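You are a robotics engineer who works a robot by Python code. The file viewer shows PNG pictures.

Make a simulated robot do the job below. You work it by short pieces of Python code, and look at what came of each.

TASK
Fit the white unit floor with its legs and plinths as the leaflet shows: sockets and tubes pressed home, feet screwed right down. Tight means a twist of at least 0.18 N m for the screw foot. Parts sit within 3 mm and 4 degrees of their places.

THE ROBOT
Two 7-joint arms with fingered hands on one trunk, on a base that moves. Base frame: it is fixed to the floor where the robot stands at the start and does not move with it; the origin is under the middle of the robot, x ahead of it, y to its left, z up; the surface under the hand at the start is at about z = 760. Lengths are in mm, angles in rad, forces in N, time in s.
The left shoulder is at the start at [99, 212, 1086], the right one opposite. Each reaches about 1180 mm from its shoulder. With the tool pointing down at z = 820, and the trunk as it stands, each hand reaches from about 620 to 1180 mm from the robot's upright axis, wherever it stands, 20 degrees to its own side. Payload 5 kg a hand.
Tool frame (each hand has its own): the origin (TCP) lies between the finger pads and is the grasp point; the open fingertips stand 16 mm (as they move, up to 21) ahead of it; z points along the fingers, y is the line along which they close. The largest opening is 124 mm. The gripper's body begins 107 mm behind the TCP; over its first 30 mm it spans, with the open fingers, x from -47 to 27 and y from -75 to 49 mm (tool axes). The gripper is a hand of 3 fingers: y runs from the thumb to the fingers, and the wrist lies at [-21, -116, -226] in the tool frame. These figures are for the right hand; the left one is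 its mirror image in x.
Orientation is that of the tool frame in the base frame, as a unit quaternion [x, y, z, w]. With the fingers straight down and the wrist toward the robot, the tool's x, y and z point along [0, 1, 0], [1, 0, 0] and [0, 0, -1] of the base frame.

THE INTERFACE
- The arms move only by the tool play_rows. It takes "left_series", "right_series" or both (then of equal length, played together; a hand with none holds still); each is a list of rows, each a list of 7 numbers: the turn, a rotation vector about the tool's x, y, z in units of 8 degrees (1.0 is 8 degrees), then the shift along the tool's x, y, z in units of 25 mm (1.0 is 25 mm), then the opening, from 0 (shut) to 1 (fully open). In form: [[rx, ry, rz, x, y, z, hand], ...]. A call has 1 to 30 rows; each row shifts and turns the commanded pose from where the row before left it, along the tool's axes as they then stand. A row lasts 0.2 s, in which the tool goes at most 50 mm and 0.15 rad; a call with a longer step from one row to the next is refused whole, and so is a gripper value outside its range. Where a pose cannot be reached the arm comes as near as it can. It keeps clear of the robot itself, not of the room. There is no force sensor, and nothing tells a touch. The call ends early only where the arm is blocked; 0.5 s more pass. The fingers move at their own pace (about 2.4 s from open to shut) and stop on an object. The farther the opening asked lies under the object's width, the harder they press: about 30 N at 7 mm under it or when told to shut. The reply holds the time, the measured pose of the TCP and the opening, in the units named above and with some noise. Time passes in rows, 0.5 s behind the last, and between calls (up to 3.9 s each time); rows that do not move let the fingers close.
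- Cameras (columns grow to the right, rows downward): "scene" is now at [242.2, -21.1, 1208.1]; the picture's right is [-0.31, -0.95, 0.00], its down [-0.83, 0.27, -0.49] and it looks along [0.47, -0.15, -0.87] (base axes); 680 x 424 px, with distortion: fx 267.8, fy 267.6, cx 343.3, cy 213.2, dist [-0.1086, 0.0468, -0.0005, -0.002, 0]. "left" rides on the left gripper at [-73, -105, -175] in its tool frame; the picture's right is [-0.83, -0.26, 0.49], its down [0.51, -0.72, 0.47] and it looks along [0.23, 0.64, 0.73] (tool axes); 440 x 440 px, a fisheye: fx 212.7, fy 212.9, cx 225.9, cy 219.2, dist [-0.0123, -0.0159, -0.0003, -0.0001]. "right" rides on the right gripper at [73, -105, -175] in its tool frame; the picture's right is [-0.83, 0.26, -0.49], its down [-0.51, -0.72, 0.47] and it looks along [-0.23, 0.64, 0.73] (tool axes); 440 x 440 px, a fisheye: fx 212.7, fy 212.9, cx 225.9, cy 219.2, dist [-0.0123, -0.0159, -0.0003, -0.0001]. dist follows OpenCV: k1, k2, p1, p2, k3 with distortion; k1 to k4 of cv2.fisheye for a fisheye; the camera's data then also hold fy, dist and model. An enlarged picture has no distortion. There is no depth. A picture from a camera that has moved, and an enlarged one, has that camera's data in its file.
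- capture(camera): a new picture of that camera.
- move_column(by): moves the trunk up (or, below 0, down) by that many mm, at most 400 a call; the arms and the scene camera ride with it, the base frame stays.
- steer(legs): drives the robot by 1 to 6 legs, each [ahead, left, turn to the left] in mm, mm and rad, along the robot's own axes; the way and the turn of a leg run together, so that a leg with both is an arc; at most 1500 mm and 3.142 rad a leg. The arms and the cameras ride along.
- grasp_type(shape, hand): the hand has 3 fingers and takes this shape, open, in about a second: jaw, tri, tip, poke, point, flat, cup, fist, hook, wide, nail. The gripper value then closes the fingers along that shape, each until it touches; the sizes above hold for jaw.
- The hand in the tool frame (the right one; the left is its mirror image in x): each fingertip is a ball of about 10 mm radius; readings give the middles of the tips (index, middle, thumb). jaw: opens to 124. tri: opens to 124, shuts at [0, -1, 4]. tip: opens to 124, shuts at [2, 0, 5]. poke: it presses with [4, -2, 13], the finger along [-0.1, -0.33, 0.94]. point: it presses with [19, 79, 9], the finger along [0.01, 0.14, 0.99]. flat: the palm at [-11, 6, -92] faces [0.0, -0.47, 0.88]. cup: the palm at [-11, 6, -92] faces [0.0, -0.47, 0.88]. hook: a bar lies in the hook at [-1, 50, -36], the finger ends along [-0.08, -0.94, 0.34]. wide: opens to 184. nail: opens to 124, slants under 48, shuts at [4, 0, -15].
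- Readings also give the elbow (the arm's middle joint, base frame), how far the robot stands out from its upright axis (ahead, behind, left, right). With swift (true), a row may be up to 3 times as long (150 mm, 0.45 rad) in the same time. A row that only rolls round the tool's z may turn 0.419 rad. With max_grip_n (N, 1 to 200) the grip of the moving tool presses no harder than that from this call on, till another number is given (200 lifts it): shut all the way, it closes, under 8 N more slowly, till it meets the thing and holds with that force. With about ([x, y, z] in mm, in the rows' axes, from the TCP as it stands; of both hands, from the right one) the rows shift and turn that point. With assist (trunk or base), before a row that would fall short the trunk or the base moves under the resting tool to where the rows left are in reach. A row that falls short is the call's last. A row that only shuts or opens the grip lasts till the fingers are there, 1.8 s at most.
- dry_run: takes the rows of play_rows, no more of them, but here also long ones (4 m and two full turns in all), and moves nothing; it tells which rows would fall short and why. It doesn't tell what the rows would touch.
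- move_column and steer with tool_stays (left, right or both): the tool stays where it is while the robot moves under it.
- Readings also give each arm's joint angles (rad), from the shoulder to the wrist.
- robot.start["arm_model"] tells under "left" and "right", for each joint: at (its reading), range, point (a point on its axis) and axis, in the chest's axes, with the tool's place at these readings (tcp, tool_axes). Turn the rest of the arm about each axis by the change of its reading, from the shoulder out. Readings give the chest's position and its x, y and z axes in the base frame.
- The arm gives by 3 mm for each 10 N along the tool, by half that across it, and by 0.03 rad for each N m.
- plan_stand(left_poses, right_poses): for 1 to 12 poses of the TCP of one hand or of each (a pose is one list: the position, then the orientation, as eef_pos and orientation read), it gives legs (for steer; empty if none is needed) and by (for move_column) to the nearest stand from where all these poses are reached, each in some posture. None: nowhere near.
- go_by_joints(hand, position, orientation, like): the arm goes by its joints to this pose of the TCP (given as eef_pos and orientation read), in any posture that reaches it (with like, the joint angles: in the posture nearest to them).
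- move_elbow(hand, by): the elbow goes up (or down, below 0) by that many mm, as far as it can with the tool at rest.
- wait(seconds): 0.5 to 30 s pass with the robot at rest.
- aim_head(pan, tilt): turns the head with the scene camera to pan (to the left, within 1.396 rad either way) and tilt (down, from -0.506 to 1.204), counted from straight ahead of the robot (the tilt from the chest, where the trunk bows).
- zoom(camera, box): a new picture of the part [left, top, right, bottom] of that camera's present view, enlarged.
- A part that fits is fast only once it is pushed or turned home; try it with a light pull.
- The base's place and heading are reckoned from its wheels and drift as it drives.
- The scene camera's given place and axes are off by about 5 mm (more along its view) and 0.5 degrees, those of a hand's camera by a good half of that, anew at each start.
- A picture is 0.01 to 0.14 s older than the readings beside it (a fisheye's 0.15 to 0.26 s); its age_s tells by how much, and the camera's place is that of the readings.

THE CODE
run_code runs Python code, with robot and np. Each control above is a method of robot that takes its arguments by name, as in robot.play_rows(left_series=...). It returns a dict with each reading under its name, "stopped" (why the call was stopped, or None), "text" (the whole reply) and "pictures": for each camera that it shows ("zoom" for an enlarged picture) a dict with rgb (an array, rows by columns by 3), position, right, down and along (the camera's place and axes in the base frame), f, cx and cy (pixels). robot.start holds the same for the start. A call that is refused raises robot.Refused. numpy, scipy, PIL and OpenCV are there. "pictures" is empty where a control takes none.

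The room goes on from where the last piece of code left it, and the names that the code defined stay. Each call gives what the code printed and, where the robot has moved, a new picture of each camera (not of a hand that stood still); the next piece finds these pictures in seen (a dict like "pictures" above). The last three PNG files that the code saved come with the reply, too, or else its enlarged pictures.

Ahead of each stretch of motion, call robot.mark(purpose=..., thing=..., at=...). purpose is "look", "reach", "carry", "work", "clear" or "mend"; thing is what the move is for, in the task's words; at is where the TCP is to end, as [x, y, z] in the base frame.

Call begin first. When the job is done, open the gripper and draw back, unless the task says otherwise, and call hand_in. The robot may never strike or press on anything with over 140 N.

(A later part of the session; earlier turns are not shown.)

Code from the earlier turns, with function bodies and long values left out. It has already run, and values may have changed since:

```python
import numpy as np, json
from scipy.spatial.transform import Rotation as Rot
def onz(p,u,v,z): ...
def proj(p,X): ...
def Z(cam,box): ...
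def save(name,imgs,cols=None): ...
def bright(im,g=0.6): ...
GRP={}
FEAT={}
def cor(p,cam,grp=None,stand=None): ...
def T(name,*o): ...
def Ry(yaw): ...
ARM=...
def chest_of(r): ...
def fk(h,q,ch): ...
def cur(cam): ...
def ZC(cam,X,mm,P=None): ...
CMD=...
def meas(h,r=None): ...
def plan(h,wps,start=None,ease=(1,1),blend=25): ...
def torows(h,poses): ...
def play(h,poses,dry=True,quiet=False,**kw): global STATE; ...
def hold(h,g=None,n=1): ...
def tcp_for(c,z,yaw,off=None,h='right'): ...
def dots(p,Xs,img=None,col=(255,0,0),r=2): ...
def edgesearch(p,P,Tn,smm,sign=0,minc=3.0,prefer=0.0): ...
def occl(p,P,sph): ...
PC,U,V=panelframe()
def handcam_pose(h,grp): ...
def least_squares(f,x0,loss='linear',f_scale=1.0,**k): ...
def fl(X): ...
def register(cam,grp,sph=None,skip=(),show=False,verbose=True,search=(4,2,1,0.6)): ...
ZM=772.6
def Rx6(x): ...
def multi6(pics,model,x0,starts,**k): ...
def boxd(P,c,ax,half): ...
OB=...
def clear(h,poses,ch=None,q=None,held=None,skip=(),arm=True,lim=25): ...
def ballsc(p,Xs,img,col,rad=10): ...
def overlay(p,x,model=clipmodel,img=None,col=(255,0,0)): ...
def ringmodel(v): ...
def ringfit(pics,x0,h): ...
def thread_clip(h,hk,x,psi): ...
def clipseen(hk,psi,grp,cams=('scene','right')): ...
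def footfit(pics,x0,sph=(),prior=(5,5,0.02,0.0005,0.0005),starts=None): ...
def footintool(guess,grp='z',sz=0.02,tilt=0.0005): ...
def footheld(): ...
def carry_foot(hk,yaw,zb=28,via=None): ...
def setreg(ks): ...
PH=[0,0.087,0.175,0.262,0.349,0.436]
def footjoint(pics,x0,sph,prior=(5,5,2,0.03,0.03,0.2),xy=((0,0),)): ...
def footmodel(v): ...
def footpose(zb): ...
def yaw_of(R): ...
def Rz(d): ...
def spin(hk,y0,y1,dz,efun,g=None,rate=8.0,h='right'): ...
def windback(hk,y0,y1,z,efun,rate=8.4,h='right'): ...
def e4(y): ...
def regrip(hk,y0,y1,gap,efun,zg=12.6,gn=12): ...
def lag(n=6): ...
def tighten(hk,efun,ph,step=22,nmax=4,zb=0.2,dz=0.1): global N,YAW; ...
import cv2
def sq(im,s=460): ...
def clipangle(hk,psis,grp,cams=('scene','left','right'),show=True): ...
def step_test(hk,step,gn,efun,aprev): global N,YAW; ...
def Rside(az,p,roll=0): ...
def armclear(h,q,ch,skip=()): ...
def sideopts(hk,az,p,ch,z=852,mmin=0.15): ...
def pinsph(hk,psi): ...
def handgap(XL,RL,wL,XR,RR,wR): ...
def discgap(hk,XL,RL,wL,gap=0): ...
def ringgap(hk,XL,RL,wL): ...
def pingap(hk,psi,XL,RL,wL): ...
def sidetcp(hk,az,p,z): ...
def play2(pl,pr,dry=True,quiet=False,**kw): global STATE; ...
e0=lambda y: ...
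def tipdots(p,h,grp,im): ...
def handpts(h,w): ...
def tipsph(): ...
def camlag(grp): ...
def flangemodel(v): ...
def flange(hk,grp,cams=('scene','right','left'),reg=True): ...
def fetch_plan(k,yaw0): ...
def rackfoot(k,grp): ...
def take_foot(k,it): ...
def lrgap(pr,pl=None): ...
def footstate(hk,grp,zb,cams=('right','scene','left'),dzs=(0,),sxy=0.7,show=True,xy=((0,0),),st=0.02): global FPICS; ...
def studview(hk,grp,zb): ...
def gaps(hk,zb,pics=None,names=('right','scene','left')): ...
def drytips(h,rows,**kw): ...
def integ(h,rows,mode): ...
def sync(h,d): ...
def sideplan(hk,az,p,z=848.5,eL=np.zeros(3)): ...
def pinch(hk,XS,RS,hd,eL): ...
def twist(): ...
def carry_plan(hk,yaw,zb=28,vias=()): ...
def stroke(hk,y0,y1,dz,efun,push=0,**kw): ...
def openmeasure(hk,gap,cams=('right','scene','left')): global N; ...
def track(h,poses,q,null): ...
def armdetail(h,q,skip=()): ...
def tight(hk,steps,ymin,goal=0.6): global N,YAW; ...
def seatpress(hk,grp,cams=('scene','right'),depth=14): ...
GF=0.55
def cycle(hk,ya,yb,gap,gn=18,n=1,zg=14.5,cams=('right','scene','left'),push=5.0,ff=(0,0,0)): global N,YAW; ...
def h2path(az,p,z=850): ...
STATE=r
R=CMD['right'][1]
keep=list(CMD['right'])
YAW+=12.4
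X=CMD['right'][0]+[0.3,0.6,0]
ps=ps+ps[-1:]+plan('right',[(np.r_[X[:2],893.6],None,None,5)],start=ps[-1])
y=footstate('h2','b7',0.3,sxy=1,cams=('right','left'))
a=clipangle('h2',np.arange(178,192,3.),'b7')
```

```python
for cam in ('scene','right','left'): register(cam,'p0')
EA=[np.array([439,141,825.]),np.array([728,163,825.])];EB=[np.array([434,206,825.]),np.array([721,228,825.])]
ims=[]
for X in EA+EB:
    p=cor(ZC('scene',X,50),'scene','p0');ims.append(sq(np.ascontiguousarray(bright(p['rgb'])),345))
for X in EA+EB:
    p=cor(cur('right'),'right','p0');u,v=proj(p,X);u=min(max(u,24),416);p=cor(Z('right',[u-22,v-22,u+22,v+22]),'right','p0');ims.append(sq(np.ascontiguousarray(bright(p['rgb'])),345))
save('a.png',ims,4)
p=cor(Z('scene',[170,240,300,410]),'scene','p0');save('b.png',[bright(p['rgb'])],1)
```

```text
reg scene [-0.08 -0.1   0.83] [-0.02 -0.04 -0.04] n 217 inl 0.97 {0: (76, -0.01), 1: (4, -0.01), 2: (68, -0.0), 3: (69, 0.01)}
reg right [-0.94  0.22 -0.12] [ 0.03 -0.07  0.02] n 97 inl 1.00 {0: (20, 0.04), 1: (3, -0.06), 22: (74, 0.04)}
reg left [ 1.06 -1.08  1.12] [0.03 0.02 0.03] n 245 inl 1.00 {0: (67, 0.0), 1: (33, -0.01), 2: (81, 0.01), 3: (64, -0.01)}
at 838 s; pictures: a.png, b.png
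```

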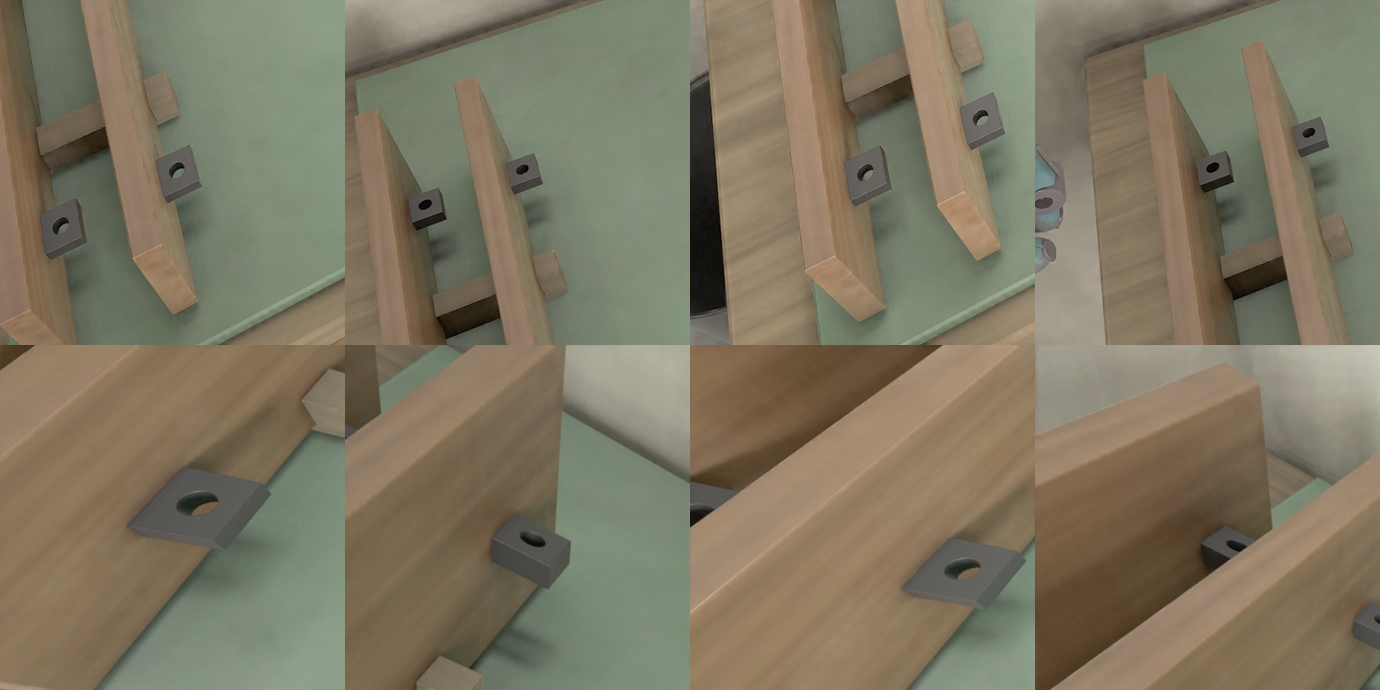

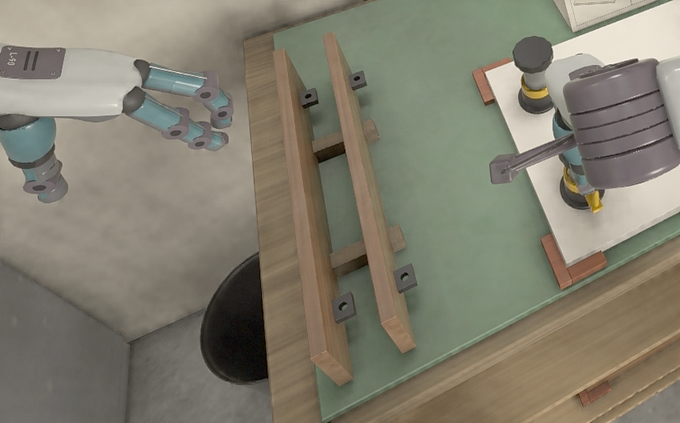

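```python
PS=[cor(ZC('scene',X,50),'scene','p0') for X in EA+EB];PR=[]
for X in EA+EB:
    p=cor(cur('right'),'right','p0');u,v=proj(p,X);u=min(max(u,24),416);PR.append(cor(Z('right',[u-22,v-22,u+22,v+22]),'right','p0'))
def uq(p,u,v,s=345):
    h,w=p['rgb'].shape[:2];m=min(h,w);return p,(w-m)//2+(u+0.5)*m/s-0.5,(h-m)//2+(v+0.5)*m/s-0.5
H=[T(n,uq(PS[i],*a),uq(PR[i],*b)) for i,(n,a,b) in enumerate([('A near',(178,170),(197,158)),('A far',(177,170),(187,194)),('B near',(176,173),(272,225)),('B far',(178,168),(202,201))])]
for a,b in (H[:2],H[2:]): print(np.linalg.norm(b-a),np.degrees(np.arctan2(*(b-a)[1::-1])))
zt_=H[0][2]
print('A near eye corners',[onz(*uq(PR[0],*uv),zt_).round(1) for uv in [(128,183),(184,122),(262,140),(214,202)]])
print('hole extent',[onz(*uq(PR[0],*uv),zt_).round(1) for uv in [(176,162),(219,154),(195,146),(199,170)]])
print('A far eye bottom');T('corner top',uq(PS[1],197,178),uq(PR[1],225,195))
ims=[]
for p in (PR[0],PR[1]):
    ims.append(cv2.resize(bright(p['rgb'])[110:330,130:350],(660,660),interpolation=cv2.INTER_CUBIC))
save('a.png',ims,2)
print('A top corners',[onz(*uq(PS[0],*uv),869).round(1) for uv in [(133,259),(160,244)]],[onz(*uq(PS[1],*uv),869).round(1) for uv in [(110,83),(130,77)]])
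print('B top corners',[onz(*uq(PS[2],*uv),869).round(1) for uv in [(116,271),(145,257)]],[onz(*uq(PS[3],*uv),869).round(1) for uv in [(110,79),(131,73)]])
T('A far top corner',uq(PS[1],130,77),uq(PR[1],222,-8));T('B far top corner',uq(PS[3],131,73),uq(PR[3],224,41))
print('A bottom',[onz(*uq(PS[0],*uv),ZM).round(1) for uv in [(174,314),(197,301)]])
```

```text
A near [437.15 141.13 829.05] [0.73 0.73]
A far [724.78 165.14 826.86] [0.25 0.25]
B near [482.69 231.04 679.96] [14.77 14.77]
B far [719.28 229.09 827.06] [0.26 0.26]
288.635351210982 4.772520379152136
278.5968749374113 -0.4720618812557514
A near eye corners [array([425.9, 149.5, 829. ]), array([447.5, 151.7, 829. ]), array([448.7, 132. , 829. ]), array([426.3, 129.4, 829. ])]
hole extent [array([435.1, 144.9, 829. ]), array([440.7, 138.1, 829. ]), array([441.2, 144.5, 829. ]), array([434.4, 138.8, 829. ])]
A far eye bottom
corner top [696.56 145.39 850.86] [4.6 4.6]
A top corners [array([383.8, 163. , 869. ]), array([385.7, 149.1, 869. ])] [array([783.5, 194.2, 869. ]), array([784. , 180.8, 869. ])]
B top corners [array([378.5, 227.6, 869. ]), array([379.4, 213.7, 869. ])] [array([779. , 258.7, 869. ]), array([779.2, 245. , 869. ])]
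A far top corner [778.4  179.5  874.72] [0.06 0.06]
B far top corner [773.9  244.05 873.65] [0.78 0.78]
A bottom [array([384.4, 162.6, 772.6]), array([386. , 149.4, 772.6])]
at 841 s; pictures: a.png
```

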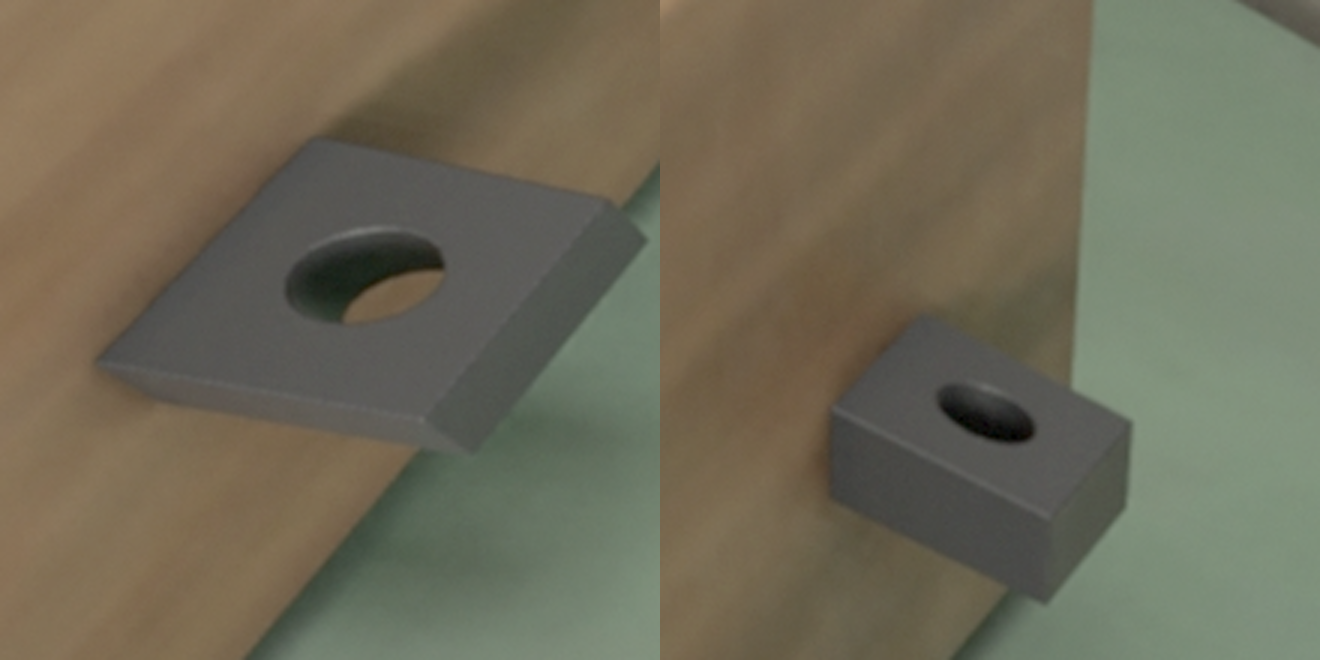

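```python
PD=dict(L=200.,T=7.3,H=97.,He=54.,d=10.,w=11.,e=20.,r=4.5,t=10.,s=145.)
def plmodel(v,D=None):
    D=D or PD;Lh,Th,Hh,He,dd,w,e,r,t,s=[D[k] for k in ('L','T','H','He','d','w','e','r','t','s')];Ls=[];Tn=[];ids=[]
    def line(a,b,k,n):
        a=np.array(a,float);b=np.array(b,float);u=(np.arange(n)+0.5)/n;Ls.append(a+u[:,None]*(b-a));Tn.append(np.tile((b-a)/np.linalg.norm(b-a),(n,1)));ids.extend([k]*n)
    sy=1 if v[1]>0 else -1
    for sg in (1,-1):
        line((-Lh+3,sg*Th,Hh),(Lh-3,sg*Th,Hh),0,110)
        line((sg*Lh,-Th+2,Hh),(sg*Lh,Th-2,Hh),1,9)
        line((sg*Lh,sy*Th,6),(sg*Lh,sy*Th,Hh-4),2,24)
        if v[0]*sg>Lh+20: line((sg*Lh,-sy*Th,6),(sg*Lh,-sy*Th,Hh-4),2,24)
    line((-Lh+3,sy*Th,0),(Lh-3,sy*Th,0),3,80)
    if v[1]<-Th-3:
        for sg in (1,-1):
            c=sg*s;th=np.radians(np.arange(0,360,15.));Ls.append(np.stack([c+r*np.cos(th),-Th-dd+r*np.sin(th),0*th+He],-1));Tn.append(np.stack([np.sin(th),-np.cos(th),0*th],-1));ids.extend([4]*len(th))
            for q in (1,-1):
                z=He-t if (v[0]-c)*q>w+5 else He;line((c+q*w,-Th-2,z),(c+q*w,-Th-e+2,z),5,12)
            z=He-t if v[1]<-Th-e-5 else He;line((c-w+2,-Th-e,z),(c+w-2,-Th-e,z),6,12)
    return np.concatenate(Ls),np.concatenate(Tn),np.array(ids)
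def pltiles(cam,grp,x,us=(-170,0,170),zc=70):
    Rm=Rx6(x);out=[];p0=cor(cur(cam),cam,grp);Hh,W=p0['rgb'].shape[:2]
    for u_ in us:
        X=x[:3]+Rm@np.array([u_,-8,zc]);u,v=proj(p0,X);dist=np.linalg.norm(X-p0['position'])
        if cam=='scene': h=max(71,268*135/dist);w=h*W/Hh
        else:
            if np.hypot(u-226,v-219)>190: continue
            h=w=min(max(74,213*135/dist),150)
        l=min(max(u-w/2,0),W-w);t=min(max(v-h/2,0),Hh-h);out.append(cor(Z(cam,[l,t,l+w,t+h]),cam,grp))
    return out
def handocc():
    S=[]
    for h in ('left','right'):
        pm,Rm=meas(h);L,r=handpts(h,max(STATE[h+'_width'],10));S+=[(pm+Rm@a,b) for a,b in zip(L[:-3],r[:-3])]
    return S
def legocc():
    S=[]
    for hk in ('h1','h2','h3','h4'): c=FEAT[hk];S+=[(c+[0,0,97],26)]+[(c+[0,0,z],r) for z,r in ((10,27),(30,23),(50,16),(62,16),(74,16))]
    return S
def boxocc(p,P,boxes):
    ok=np.ones(len(P),bool);o=np.array(p['position'])
    for x in boxes:
        Rm=Rx6(x);a=(o-x[:3])@Rm;b=(P-x[:3])@Rm;lo_=np.array([-PD['L']-1,-PD['T']-1,0]);hi_=np.array([PD['L']+1,PD['T']+1,PD['H']+1]);d=b-a
        t1=(lo_-a)/d;t2=(hi_-a)/d;tn=np.minimum(t1,t2).max(1);tf=np.maximum(t1,t2).min(1);ok&=~((tn<tf)&(tn<0.99)&(tf>0))
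    return ok
def plfit(pics,x0,free=(),prior=(5,5,3,0.03,0.03,0.03),search=(3,2,1.2,0.7),others=(),show='a.png',verbose=True,sph=None):
    x0=np.array(x0,float);x=x0.copy();D=dict(PD);sph=handocc()+legocc() if sph is None else sph
    for s in search:
        Ds=[]
        for p in pics:
            Rm=Rx6(x);v=Rm.T@(p['position']-x[:3]);L,Tn,ids=plmodel(v,D);P=x[:3]+L@Rm.T;uv0=proj(p,P);hh,ww=p['rgb'].shape[:2]
            m=(uv0[:,0]>12)&(uv0[:,0]<ww-12)&(uv0[:,1]>12)&(uv0[:,1]<hh-12)&((P-p['position'])@p['along']>20)&occl(p,P,sph)&boxocc(p,P,others)
            if m.sum()<3: continue
            uv,n,ok,sc=edgesearch(p,P[m],Tn[m]@Rm.T,s,0,1.2);idx=np.where(m)[0][ok];Ds.append((p,v,idx,uv[ok],n[ok],sc[ok],ids[idx]))
        def parts(z):
            D_=dict(D);D_.update(zip(free,z[6:]));Rm=Rx6(z[:6])
            return [((np.atleast_2d(proj(p,z[:3]+plmodel(v,D_)[0][idx]@Rm.T))-uv)*n).sum(1)/sc if len(idx) else np.zeros(0) for p,v,idx,uv,n,sc,ids in Ds]
        z0=np.r_[x,[D[k] for k in free]];zp=np.r_[x0,[PD[k] for k in free]];pr=np.r_[prior,[2.0]*len(free)]
        o=least_squares(lambda z:np.concatenate([e/0.3 for e in parts(z)]+[(z-zp)/pr]),z0,loss='cauchy',f_scale=max(0.7,s),x_scale=np.r_[1,1,1,.01,.01,.01,[1]*len(free)]);x=o.x[:6];E=parts(o.x);D.update(zip(free,o.x[6:]))
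    ims=[];n=0
    for d,e in zip(Ds,E):
        im=np.ascontiguousarray(bright(d[0]['rgb']));n+=(np.abs(e)<0.35).sum()
        for (u,v),ee in zip(d[3],e): cv2.circle(im,(int(round(u)),int(round(v))),1,(0,255,0) if abs(ee)<0.35 else (255,0,0),-1)
        ims.append(sq(im,345))
    if show: save(show,ims,4)
    if verbose: print('plinth',x[:3],np.degrees(x[3:]),'inl',n,'of',sum(len(e) for e in E),{k:round(float(D[k]),2) for k in free})
    return x,D,n
xA=np.array([584.4,171.8,ZM,0,0,np.radians(4.5)]);xB=np.array([579.0,236.3,ZM,0,0,np.radians(4.5)])
picsA=pltiles('scene','p0',xA,(-165,165))+pltiles('left','p0',xA,(-165,165))+pltiles('right','p0',xA,(-165,165))
picsB=pltiles('scene','p0',xB,(-165,165))+pltiles('left','p0',xB,(-165,0,165))
FREE=('L','T','H','He','d','w','e','r','t')
xA,DA,n=plfit(picsA,xA,FREE,prior=(5,5,0.2,0.02,0.001,0.03),others=[xB])
xB,DB,n=plfit(picsB,xB,FREE,prior=(5,5,0.2,0.02,0.001,0.03),others=[xA],show='b.png')
```

```text
plinth [581.55 171.35 772.76] [ 0.22 -0.11  4.56] inl 405 of 512 {'L': 199.04, 'T': 7.18, 'H': 100.72, 'He': 56.43, 'd': 10.77, 'w': 9.62, 'e': 20.89, 'r': 3.83, 't': 6.28}
plinth [576.77 236.99 772.52] [0.71 0.08 4.58] inl 517 of 590 {'L': 199.44, 'T': 7.14, 'H': 100.89, 'He': 52.07, 'd': 10.67, 'w': 10.97, 'e': 20.74, 'r': 4.25, 't': 9.49}
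at 843 s; pictures: a.png, b.png
```

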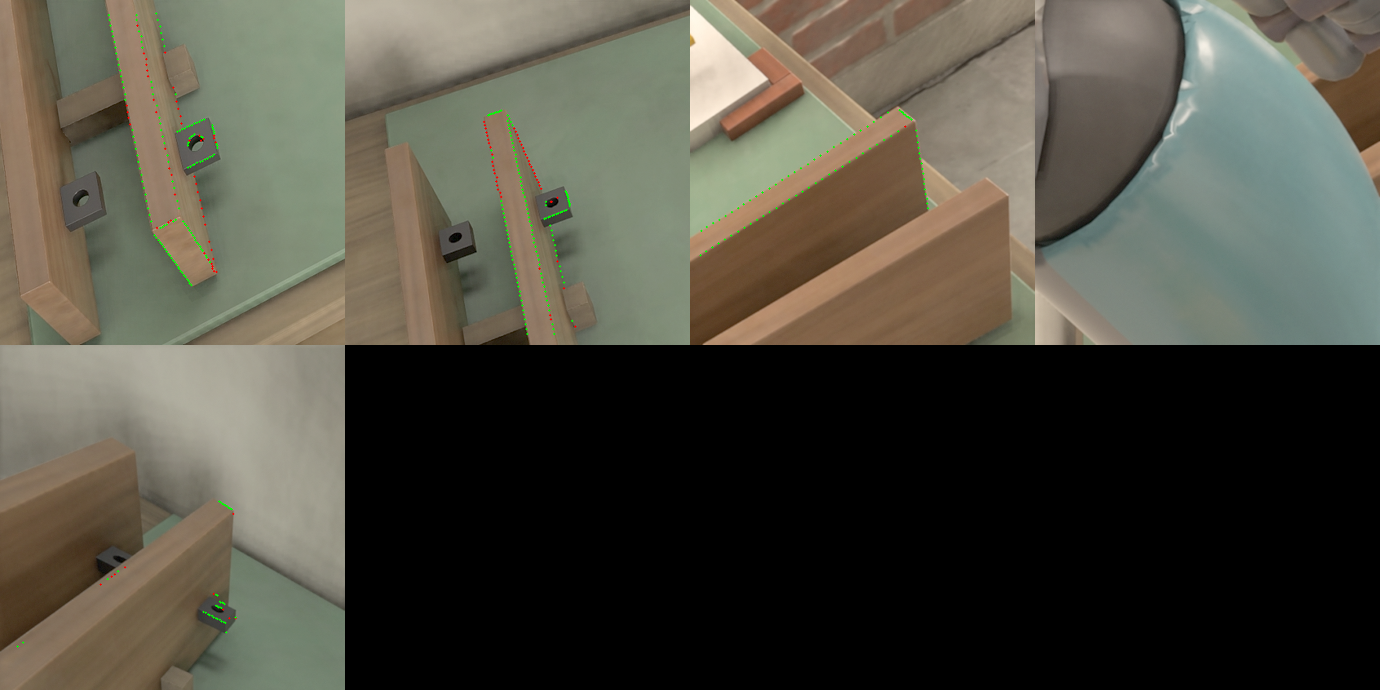

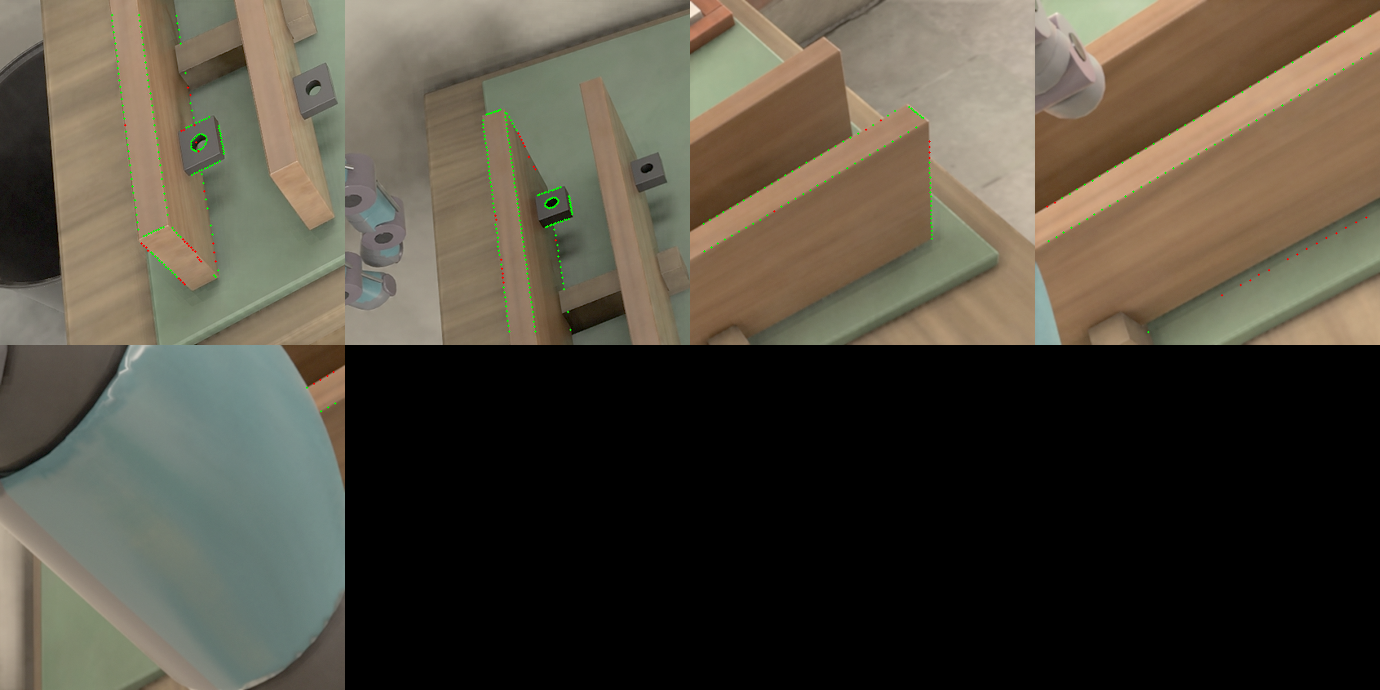

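```python
PD.update(L=199.6,T=7.15,H=100.4,He=52.3,d=10.7,w=11.,e=20.8,r=4.25,t=9.7)
xA,DA,n=plfit(picsA[:3],np.r_[581.5,171.5,ZM,0,0,np.radians(4.55)],(),prior=(5,5,0.2,0.02,0.001,0.03),others=[xB],search=(2,1.2,0.7))
xB,DB,n=plfit(picsB,xB,(),prior=(5,5,0.2,0.02,0.001,0.03),others=[xA],show=None,search=(2,1.2,0.7))
def plbox(x):
    Rm=Rx6(x);c=x[:3]+Rm@[0,0,50.2];e=[x[:3]+Rm@[s*145,-17.5,47.5] for s in (1,-1)]
    return lambda P:np.minimum.reduce([boxd(P,c,Rm.T,[200,7.3,50.3])]+[boxd(P,k,Rm.T,[11,10.5,5]) for k in e])
OB['plA']=plbox(xA);OB['plB']=plbox(xB)
ch=chest_of(STATE);qR=np.array(STATE['right_joint angles']);loR,hiR=ARM['right']['lo'],ARM['right']['hi']
ZG=ZM+100.4-13   # TCP height for the grip
def plgrip(x,h,yaw): return np.r_[x[:2],ZG]-Ry(yaw)@np.array([-1.8 if h=='right' else 1.8,0,0])
GA=plgrip(xA,'right',94.55);X0=CMD['right'][0]
pr=plan('right',[(X0+[0,0,34],None,0.3,12),(np.array([540,60,935.]),50,None,36),(GA+[0,0,48],94.55,None,30),(GA+[0,0,30],94.55,None,12)],blend=22)
pin=plan('right',[(GA,None,None,9)],start=pr[-1])
qs=track('right',pr+pin,qR,0);print(len(pr),qs[-1],fk('right',qs[-1],ch)[2][3],'margin',min(np.minimum(x-loR,hiR-x).min() for x in qs),np.linalg.norm(fk('right',qs[-1],ch)[0]-GA))
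clear('right',pr+pin,arm=False,lim=40);print([armdetail('right',q) for q in qs[::4]])
print(lrgap(pr+pin,[(CMD['left'][0],CMD['left'][1],0.3)]))
print(robot.dry_run(right_series=torows('right',pr+pin))['text'])
PF=PC+134.3*U;PN=PC-134.3*U;print(PF,PN)
```

```text
plinth [581.73 171.76 772.65] [0.36 0.11 4.59] inl 381 of 499 {}
plinth [576.6  236.79 772.82] [0.6  0.11 4.6 ] inl 504 of 591 {}
20 [ 1.48  0.44 -1.85  1.59  1.74 -0.64 -0.68] [ 443.43 -317.06 1252.28] margin 0.16332304982901258 5.4679609941567423e-05
clear {'plA': (10.7, 22, 'hand', 16), 'plB': (4.0, 24, 'hand', 2), 'h2': (-8.2, 0, 'hand', 16)} margin 9.00 ikerr 0.0 q end [ 1.14  0.92 -1.62  2.31  0.31 -1.49  1.68] elbow [ 274.97 -505.67 1194.47]
[{}, {}, {}, {}, {}, {}, {}]
[288, 289, 286, 289, 290, 274, 252, 230, 209, 188, 168, 149, 130, 111, 94, 77, 62, 53, 53, 56, 58, 61, 64, 67, 69]
every row is in reach
right fingertips at the last pose, as now bent (base frame): [[568.0, 215.0, 854.0], [592.0, 217.0, 854.0], [584.0, 127.0, 856.0]]
[ 696.92 -206.36  790.65] [ 429.13 -227.15  790.65]
at 845 s; pictures: scene, a.png
```

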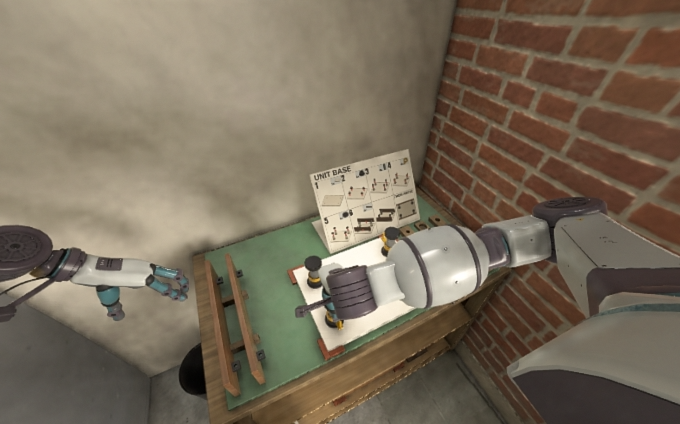

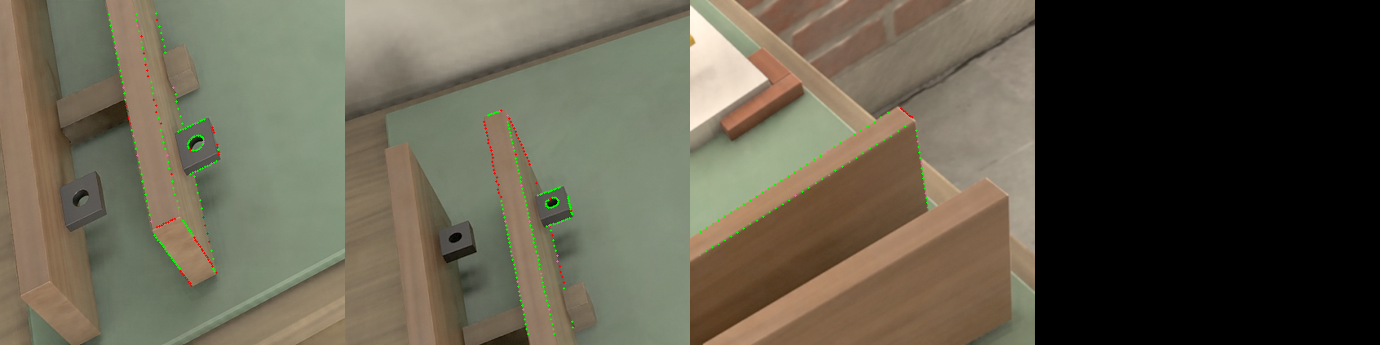

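```python
ZG=ZM+100.4-10.5;GP=0.255
GA=plgrip(xA,'right',94.58);X0=CMD['right'][0]
pr=plan('right',[(X0+[0,0,34],None,GF,12),(np.array([540,60,938.]),50,GP,36),(GA+[0,0,52],94.58,None,30),(GA+[0,0,32],94.58,None,12)],blend=20)
pr=[(X,R,GF if X[2]<922 and np.linalg.norm(X[:2]-FEAT['h2'][:2])<60 else g) for X,R,g in pr]
pin=plan('right',[(GA,None,None,9)],start=pr[-1]);clear('right',pr+pin,arm=False,lim=40)
robot.mark(purpose='reach',thing='plinth',at=fl(GA))
play2(hold('left',GP,1),pr+pr[-1:]*2);YAW=94.58
def toolfrom(h,grp):
    register(h,grp);pt,Rt_=handcam_pose(h,grp);print(h,'true-cmd',pt-CMD[h][0],np.degrees(Rot.from_matrix(Rt_@CMD[h][1].T).as_rotvec()));return pt,Rt_
register('scene','p1');register('left','p1');pt,Rt_=toolfrom('right','p1')
ims=[]
for cam in ('scene','left','right'):
    p=cor(ZC(cam,GA+[0,0,20],130),cam,'p1');im=np.ascontiguousarray(bright(p['rgb']));tipdots(p,'right','p1',im)
    for x in (xA,xB): Rm=Rx6(x);dots(p,np.array([x[:3]+Rm@[u_,s*7.15,100.4] for u_ in np.arange(-80,80,4.) for s in (1,-1)]),im,r=1)
    ims.append(sq(im,460))
save('a.png',ims,3)
y=footstate('h2','p1',0.3,sxy=0.05,st=0.002,cams=('scene','left'),dzs=(0,1),show=False)
```

```text
clear {'plA': (8.1, 23, 'hand', 16), 'plB': (7.0, 25, 'hand', 2), 'h2': (7.2, 0, 'hand', 16)} margin 9.00 ikerr 0.0 q end [ 1.14  0.92 -1.62  2.31  0.31 -1.49  1.68] elbow [ 274.97 -505.67 1194.47]
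left t 850.2 tcp [575.8 345.4 984.7] meas-cmd [ 0.8  0.4 -0.3] rot [-0.11 -0.12 -0.37] w 30.2 tips [[-8.2, 25.2, 4.6], [15.8, 24.5, 5.7], [-0.3, -27.0, 4.4]]
   q [1.606, 1.147, -1.77, 1.803, 2.046, -0.901, -1.108] elbow [234.1, 699.5, 1337.8] chest [-8.7, 65.4, 1375.3] stopped None
right t 850.2 tcp [577.9 172.5 893.3] meas-cmd [-2.03  0.88 -1.2 ] rot [-0.    0.11  0.35] w 31.8 tips [[8.1, 24.7, 5.3], [-16.0, 25.5, 4.2], [-0.5, -26.8, 3.3]]
   q [1.491, 0.457, -1.799, 1.635, 1.721, -0.696, -0.644] elbow [441.4, -324.8, 1262.3] chest [-8.7, 65.4, 1375.3] stopped None
reg scene [-0.35 -0.38  0.85] [-0.03 -0.03 -0.07] n 299 inl 0.96 {0: (77, -0.04), 1: (50, -0.01), 2: (98, -0.05), 3: (74, -0.0)}
reg left [-0.26 -1.49  0.63] [-0.01  0.11  0.04] n 189 inl 1.00 {1: (39, -0.03), 2: (99, 0.01), 3: (51, -0.01)}
Traceback (most recent call last):
  File "code37", line 10, in least_squares
    return _ls(g,x0,**k)
  File "code37", line 9, in g
    e=f(x);return np.r_[rob(e[:-n],f_scale),e[-n:]]
  File "code42", line 42, in <lambda>
    o=least_squares(lambda g:np.r_[parts(g)/0.45,g/pr],g,loss='cauchy',f_scale=max(0.6,s/1.5),x_scale=pr);g=o.x
                                   ~~~~~^^^
  File "code42", line 41, in parts
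    GRP[cam,grp]=g;return np.concatenate([((proj(cor(zp,cam,grp),Pk)-u_)*n).sum(1)/sc for zp,Pk,u_,n,sc,_ in D])
                          ~~~~~~~~~~~~~~^^^^^^^^^^^^^^^^^^^^^^^^^^^^^^^^^^^^^^^^^^^^^^^^^^^^^^^^^^^^^^^^^^^^^^^^
ValueError: need at least one array to concatenate
at 850 s; pictures: scene, right, left, 4872_zoom.png, 4873_zoom.png, 4874_zoom.png
```

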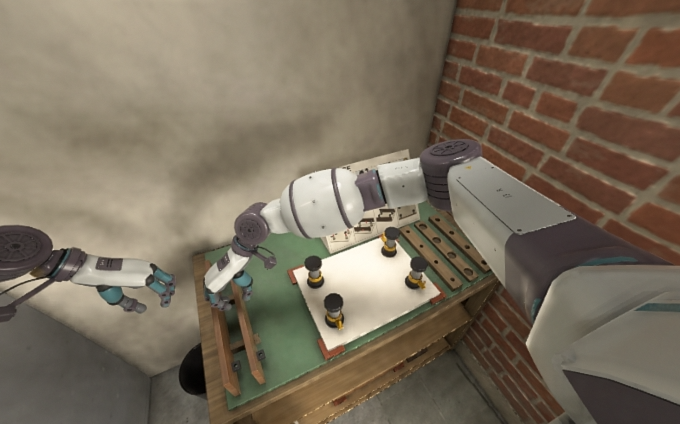

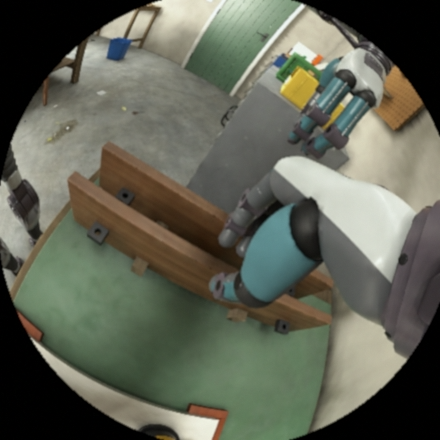

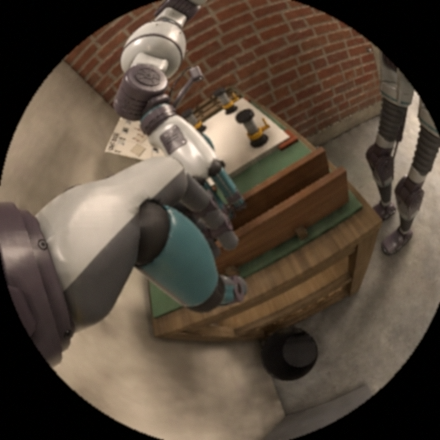

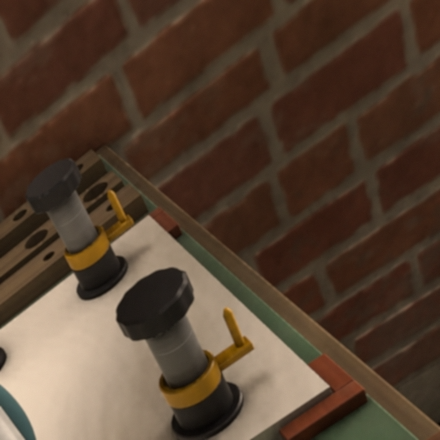

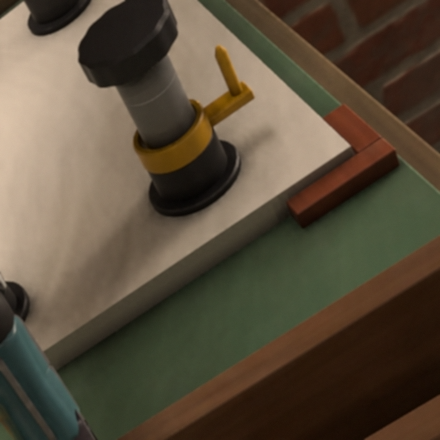

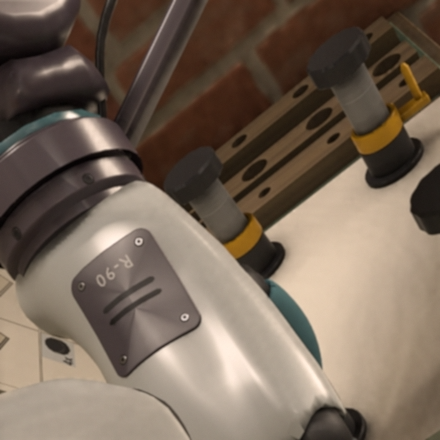

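```python
GRP['right','p1']=np.zeros(6)
pics=pltiles('right','p1',xA,(-160,-50,150),zc=60)
x,_,n=plfit(pics,xA,(),prior=(5,5,3,0.01,0.01,0.02),search=(4,2.5,1.2,0.7))
pt,Rt_=handcam_pose('right','p1');top=x[:3]+Rx6(x)@[0,0,100.4]
print('top centre in tool',Rt_.T@(top-pt),'plinth axes in tool',np.degrees(Rot.from_matrix((Rt_@Ry(94.58).T).T@Rx6(x)@Rz(4.58).T).as_rotvec()))
def legs(grp,cams=('scene',)):
    for cam in cams: register(cam,grp,verbose=False)
    for hk in ('h1','h2','h3','h4'):
        c=FEAT[hk];out=[]
        for cam in cams:
            p=ZC(cam,c+[0,0,97],80)
            if p is None: continue
            p=cor(p,cam,grp);v=c-p['position'];v[2]=0;v/=np.linalg.norm(v);w=np.array([-v[1],v[0],0]);best=None
            for s in (-1,-0.5,0,0.5,1):
                r=multi6([p],footmodel,np.r_[c+[0,0,90.1]+s*w,0,0,0],[(0,0,d,0,0,ph) for ph in PH for d in (0,1)],prior=(0.02,0.02,4,0.001,0.001,0.2),search=(1.5,0.8,0.5),minc=0.8,sph=handocc())
                if best is None or r[3]>best[0][3]: best=(r,s)
            r,s=best;out.append((cam,'gap %.2f'%(r[0][2]-c[2]-90.1),'phase %.1f'%(np.degrees(r[0][5])%30),'side',s,int(r[3])))
        print(hk,out);flange(hk,grp,cams,reg=False)
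legs('p1')
for hk in ('h2','h4'): clipangle(hk,184.4+np.arange(-6,7,3.),'p1',cams=('scene','left'),show=False)
clipangle('h3',4.4+np.arange(-6,7,3.),'p1',cams=('scene',),show=False)
```

```text
plinth [582.86 171.87 772.9 ] [0.12 0.07 4.56] inl 317 of 371 {}
top centre in tool [-3.57 -0.23 19.32] plinth axes in tool [ 0.12  0.08 -0.3 ]
h1 [('scene', 'gap 0.13', 'phase 7.8', 'side', 0, 147)]
h1 flange z [('scene', np.float64(0.22), np.int64(49))]
h2 [('scene', 'gap 0.21', 'phase 0.9', 'side', 0, 154)]
h2 flange z [('scene', np.float64(0.94), np.int64(37))]
h3 [('scene', 'gap 0.21', 'phase 20.6', 'side', 0, 150)]
h3 flange z [('scene', np.float64(-0.09), np.int64(46))]
h4 [('scene', 'gap 0.24', 'phase 22.9', 'side', 0.5, 141)]
h4 flange z [('scene', np.float64(0.37), np.int64(43))]
h2 clip off [ 0.69  0.7  27.98] psi 184.39 215 [151, 146]
h4 clip off [-1.17  0.13 28.57] psi 182.79 214 [161, 117]
h3 clip off [-0.09 -0.33 28.12] psi 7.21 111 [161]
at 850 s; pictures: a.png
```

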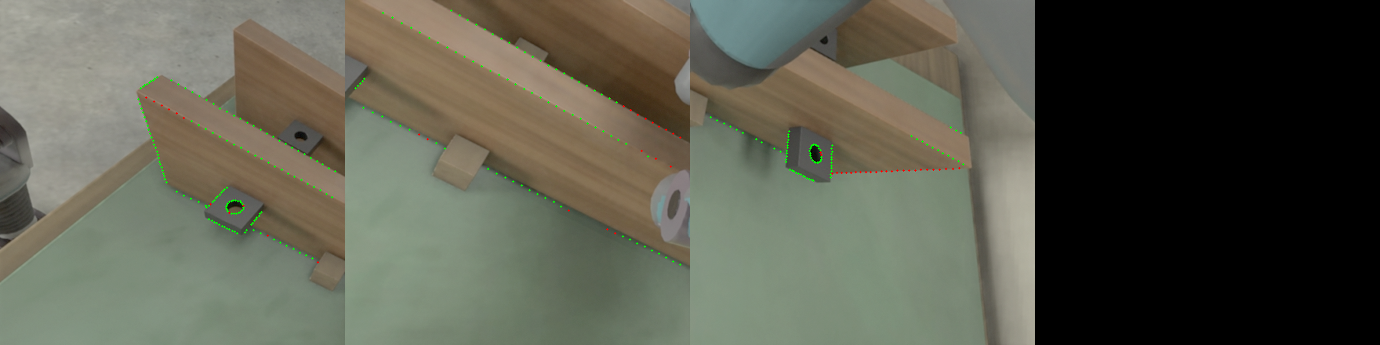

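```python
R=CMD['right'][1];X=CMD['right'][0]+R@np.array([-1.6,-0.2,29.8]);Rg=Ry(94.58-0.3)
play('right',plan('right',[(X,Rg,None,9)]),quiet=True);play('right',hold('right',0.0,5),dry=False,max_grip_n=200)
def plinhand(h,grp,x0,us=(-160,-50,150),show='a.png',reg=False):
    GRP[h,grp]=np.zeros(6)
    if reg:
        try: register(h,grp,verbose=False)
        except Exception: GRP[h,grp]=np.zeros(6)
    x,_,n=plfit(pltiles(h,grp,x0,us,zc=60),x0,(),prior=(5,5,3,0.03,0.03,0.03),search=(4,2.5,1.2,0.7),show=show)
    pt,Rt_=handcam_pose(h,grp);rel=(Rt_.T@(x[:3]-pt),Rt_.T@Rx6(x));print('in tool',rel[0],np.degrees(Rot.from_matrix(rel[1]@RELN.T).as_rotvec()));return x,rel
RELN=Ry(94.58).T@Rz(4.58)
x,REL=plinhand('right','p2',xA)
def plheld(rel):
    P=[[u_,0,z] for u_ in np.linspace(-193,193,28) for z in (7,36,65,93)]+[[s*145+a,-18+b,47] for s in (1,-1) for a in (-5,5) for b in (-4,4)]
    return rel[0]+np.array(P)@rel[1].T,np.r_[np.full(112,8.),np.full(8,7.5)]
def toolfor(rel,c,psi): Rp=Rz(psi);R=Rp@rel[1].T;return np.array(c)-R@rel[0],R
OB.pop('plA',None)
X0,R0=CMD['right'][0].copy(),CMD['right'][1]
def carryA():
    Xe,Re=toolfor(REL,PF+7*U+[0,0,70],PSI_D-90)
    Xm,Rm=toolfor(REL,[610,40,925],4.58-28);Xn,Rn=toolfor(REL,PF+[-8,40,0]+[0,0,128],PSI_D-84)
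    return plan('right',[(X0+[0,0,30],None,None,10),(X0+[0,-14,135],None,None,28),(Xm,Rm,None,32),(Xn,Rn,None,30),(Xe+[0,0,28],Re,None,20),(Xe,Re,None,12)],blend=24)
PSI_D=float(np.degrees(np.arctan2(U[1],U[0])));print(PSI_D)
ps=carryA();print(len(ps));clear('right',ps,held=plheld(REL),lim=45,arm=False)
qs=track('right',ps,np.array(STATE['right_joint angles']),0);print(qs[-1],'margin',min(np.minimum(x-loR,hiR-x).min() for x in qs),[armdetail('right',q) for q in qs[::5]])
A_,ra=handpts('left',32);A_=CMD['left'][0]+A_@CMD['left'][1].T;Hp,Hr=plheld(REL)
print('to the left hand',[round((np.linalg.norm((X+Hp@R.T)[:,None]-A_[None],axis=2)-Hr[:,None]-ra[None]).min()) for X,R,g in ps[::2]],lrgap(ps)[::2])
```

```text
right t 854.6 tcp [582.  171.5 863.8] meas-cmd [ 0.46 -0.04 -0.9 ] rot [-0.    0.11 -0.04] w 10.2 tips [[7.0, 12.9, 4.1], [-15.5, 13.5, 5.3], [0.4, -15.3, 2.6]]
   q [1.459, 0.443, -1.813, 1.592, 1.719, -0.668, -0.674] elbow [436.9, -317.7, 1247.2] chest [-8.0, 65.5, 1375.1] stopped None
plinth [582.66 171.21 774.  ] [0.4  0.28 4.51] inl 323 of 381 {}
in tool [-1.85  0.06 89.06] [-0.39  0.08 -0.02]
4.440315788780929
25
clear {'leaflet': (31.0, 13, 'held', 144), 'table': (6.6, 0, 'held', 144), 'plB': (10.6, 0, 'hand', 1), 'h1': (14.2, 24, 'held', 154), 'h3': (14.1, 24, 'held', 150)} margin 9.00 ikerr 0.0 q end [ 1.46  0.44 -1.81  1.59  1.72 -0.67 -0.67] elbow [ 441.21 -319.49 1246.15]
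[ 1.6   0.99 -1.84  1.83  0.8  -0.85  1.11] margin 0.5648676628890752 [{}, {}, {}, {}, {}]
to the left hand [164, 152, 134, 121, 157, 190, 189, 185, 204, 244, 283, 306, 310] [67, 58, 48, 51, 97, 157, 218, 281, 346, 370, 385, 391, 389]
at 855 s; pictures: scene, right, a.png
```

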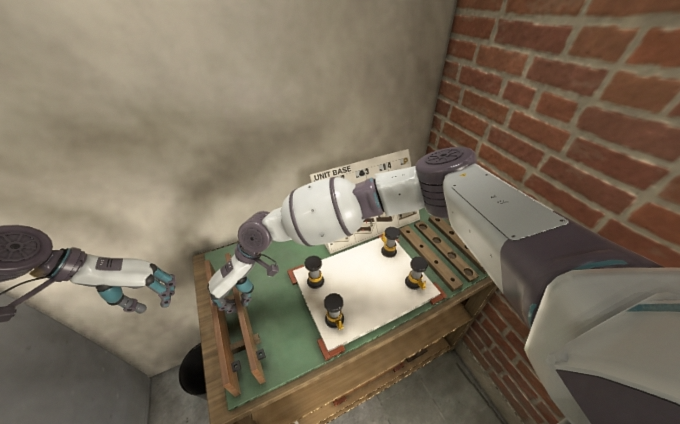

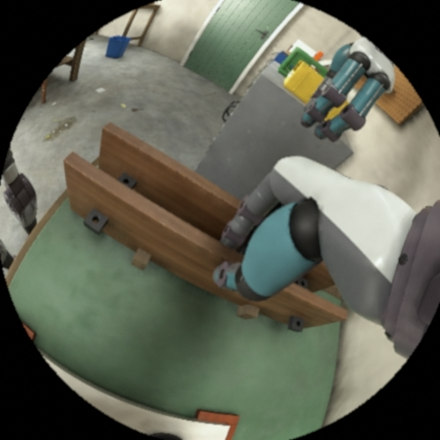

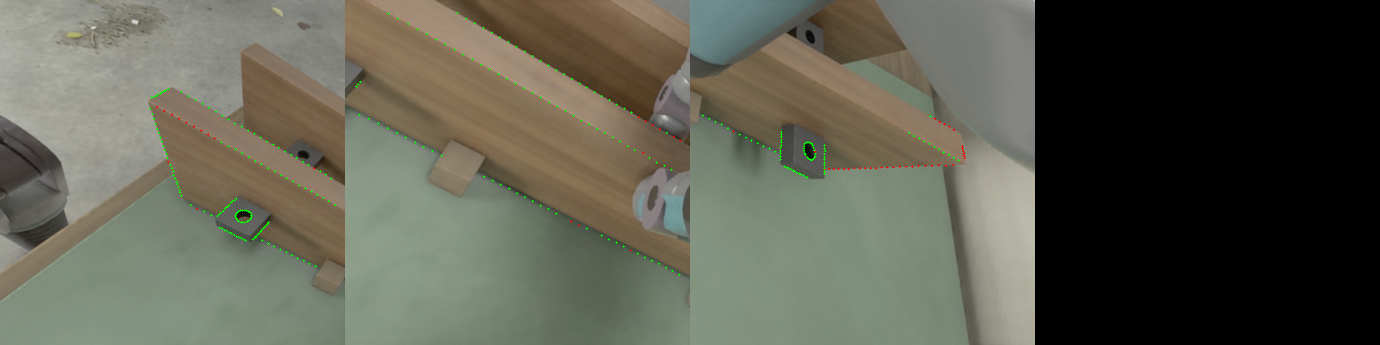

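```python
robot.mark(purpose='carry',thing='plinth',at=fl(toolfor(REL,PF,PSI_D-90)[0]))
play('right',ps+ps[-1:]*3)
def plnow(h,rel):
    pt,Rt_=meas(h);Rp=Rt_@rel[1];c=pt+Rt_@rel[0];psi=np.arctan2(Rp[1,0],Rp[0,0]);rv=Rot.from_matrix(Rp@Rz(np.degrees(psi)).T).as_rotvec();return np.r_[c,rv[:2],psi]
x0=plnow('right',REL);print(x0[:3],np.degrees(x0[3:]))
for cam in ('scene','left','right'): register(cam,'p3')
pics=pltiles('right','p3',x0,(-160,-60,150),zc=50)+pltiles('scene','p3',x0,(-160,160),zc=50)+pltiles('left','p3',x0,(-150,),zc=50)
x,_,n=plfit(pics,x0,(),prior=(5,5,3,0.03,0.03,0.03),search=(4,2.5,1.2,0.7))
def eyes(x): Rm=Rx6(x);return [x[:3]+Rm@[s*145,-PD['T']-PD['d'],PD['He']-PD['t']] for s in (-1,1)]
def uvz(X): return np.array([(X-PC)@U,(X-PC)@V,X[2]-PC[2]])
print('centre',uvz(x[:3]),'eyes',[uvz(e) for e in eyes(x)])
pt,Rt_=handcam_pose('right','p3');print('true-cmd',pt-CMD['right'][0],'in tool',Rt_.T@(x[:3]-pt))
```

```text
right t 860.4 tcp [ 706.4 -203.2  951.2] meas-cmd [2.11 0.6  1.5 ] rot [0.01 0.19 0.37] w 9.8 tips [[8.6, 12.8, 5.1], [-15.3, 14.6, 5.0], [0.4, -15.3, 2.6]]
   q [1.592, 0.995, -1.82, 1.824, 0.812, -0.853, 1.093] elbow [293.2, -526.2, 1327.2] chest [-8.2, 65.1, 1375.3] stopped None
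[ 705.73 -205.2   862.15] [  0.01   0.19 -85.19]
reg scene [-0.34 -0.3   0.76] [-0.03 -0.04 -0.08] n 297 inl 1.00 {0: (76, -0.03), 1: (49, -0.01), 2: (98, -0.01), 3: (74, 0.01)}
reg left [ 0.88 -1.04  0.76] [0.01 0.04 0.04] n 290 inl 0.94 {0: (74, 0.01), 1: (50, 0.0), 2: (99, 0.0), 3: (67, 0.0)}
reg right [-1.47  0.72  0.76] [ 0.   -0.07  0.01] n 121 inl 0.99 {0: (91, -0.01), 1: (24, -0.03), 3: (6, -0.02)}
plinth [ 705.15 -203.45  860.34] [  0.48  -0.16 -84.13] inl 858 of 1064 {}
centre [142.73   2.27  69.69] eyes [array([121.13, 146.43, 113.38]), array([ 128.34, -143.47,  111.07])]
true-cmd [ 1.22  1.24 -0.32] in tool [-0.7   0.27 89.05]
at 860 s; pictures: scene, right, a.png
```

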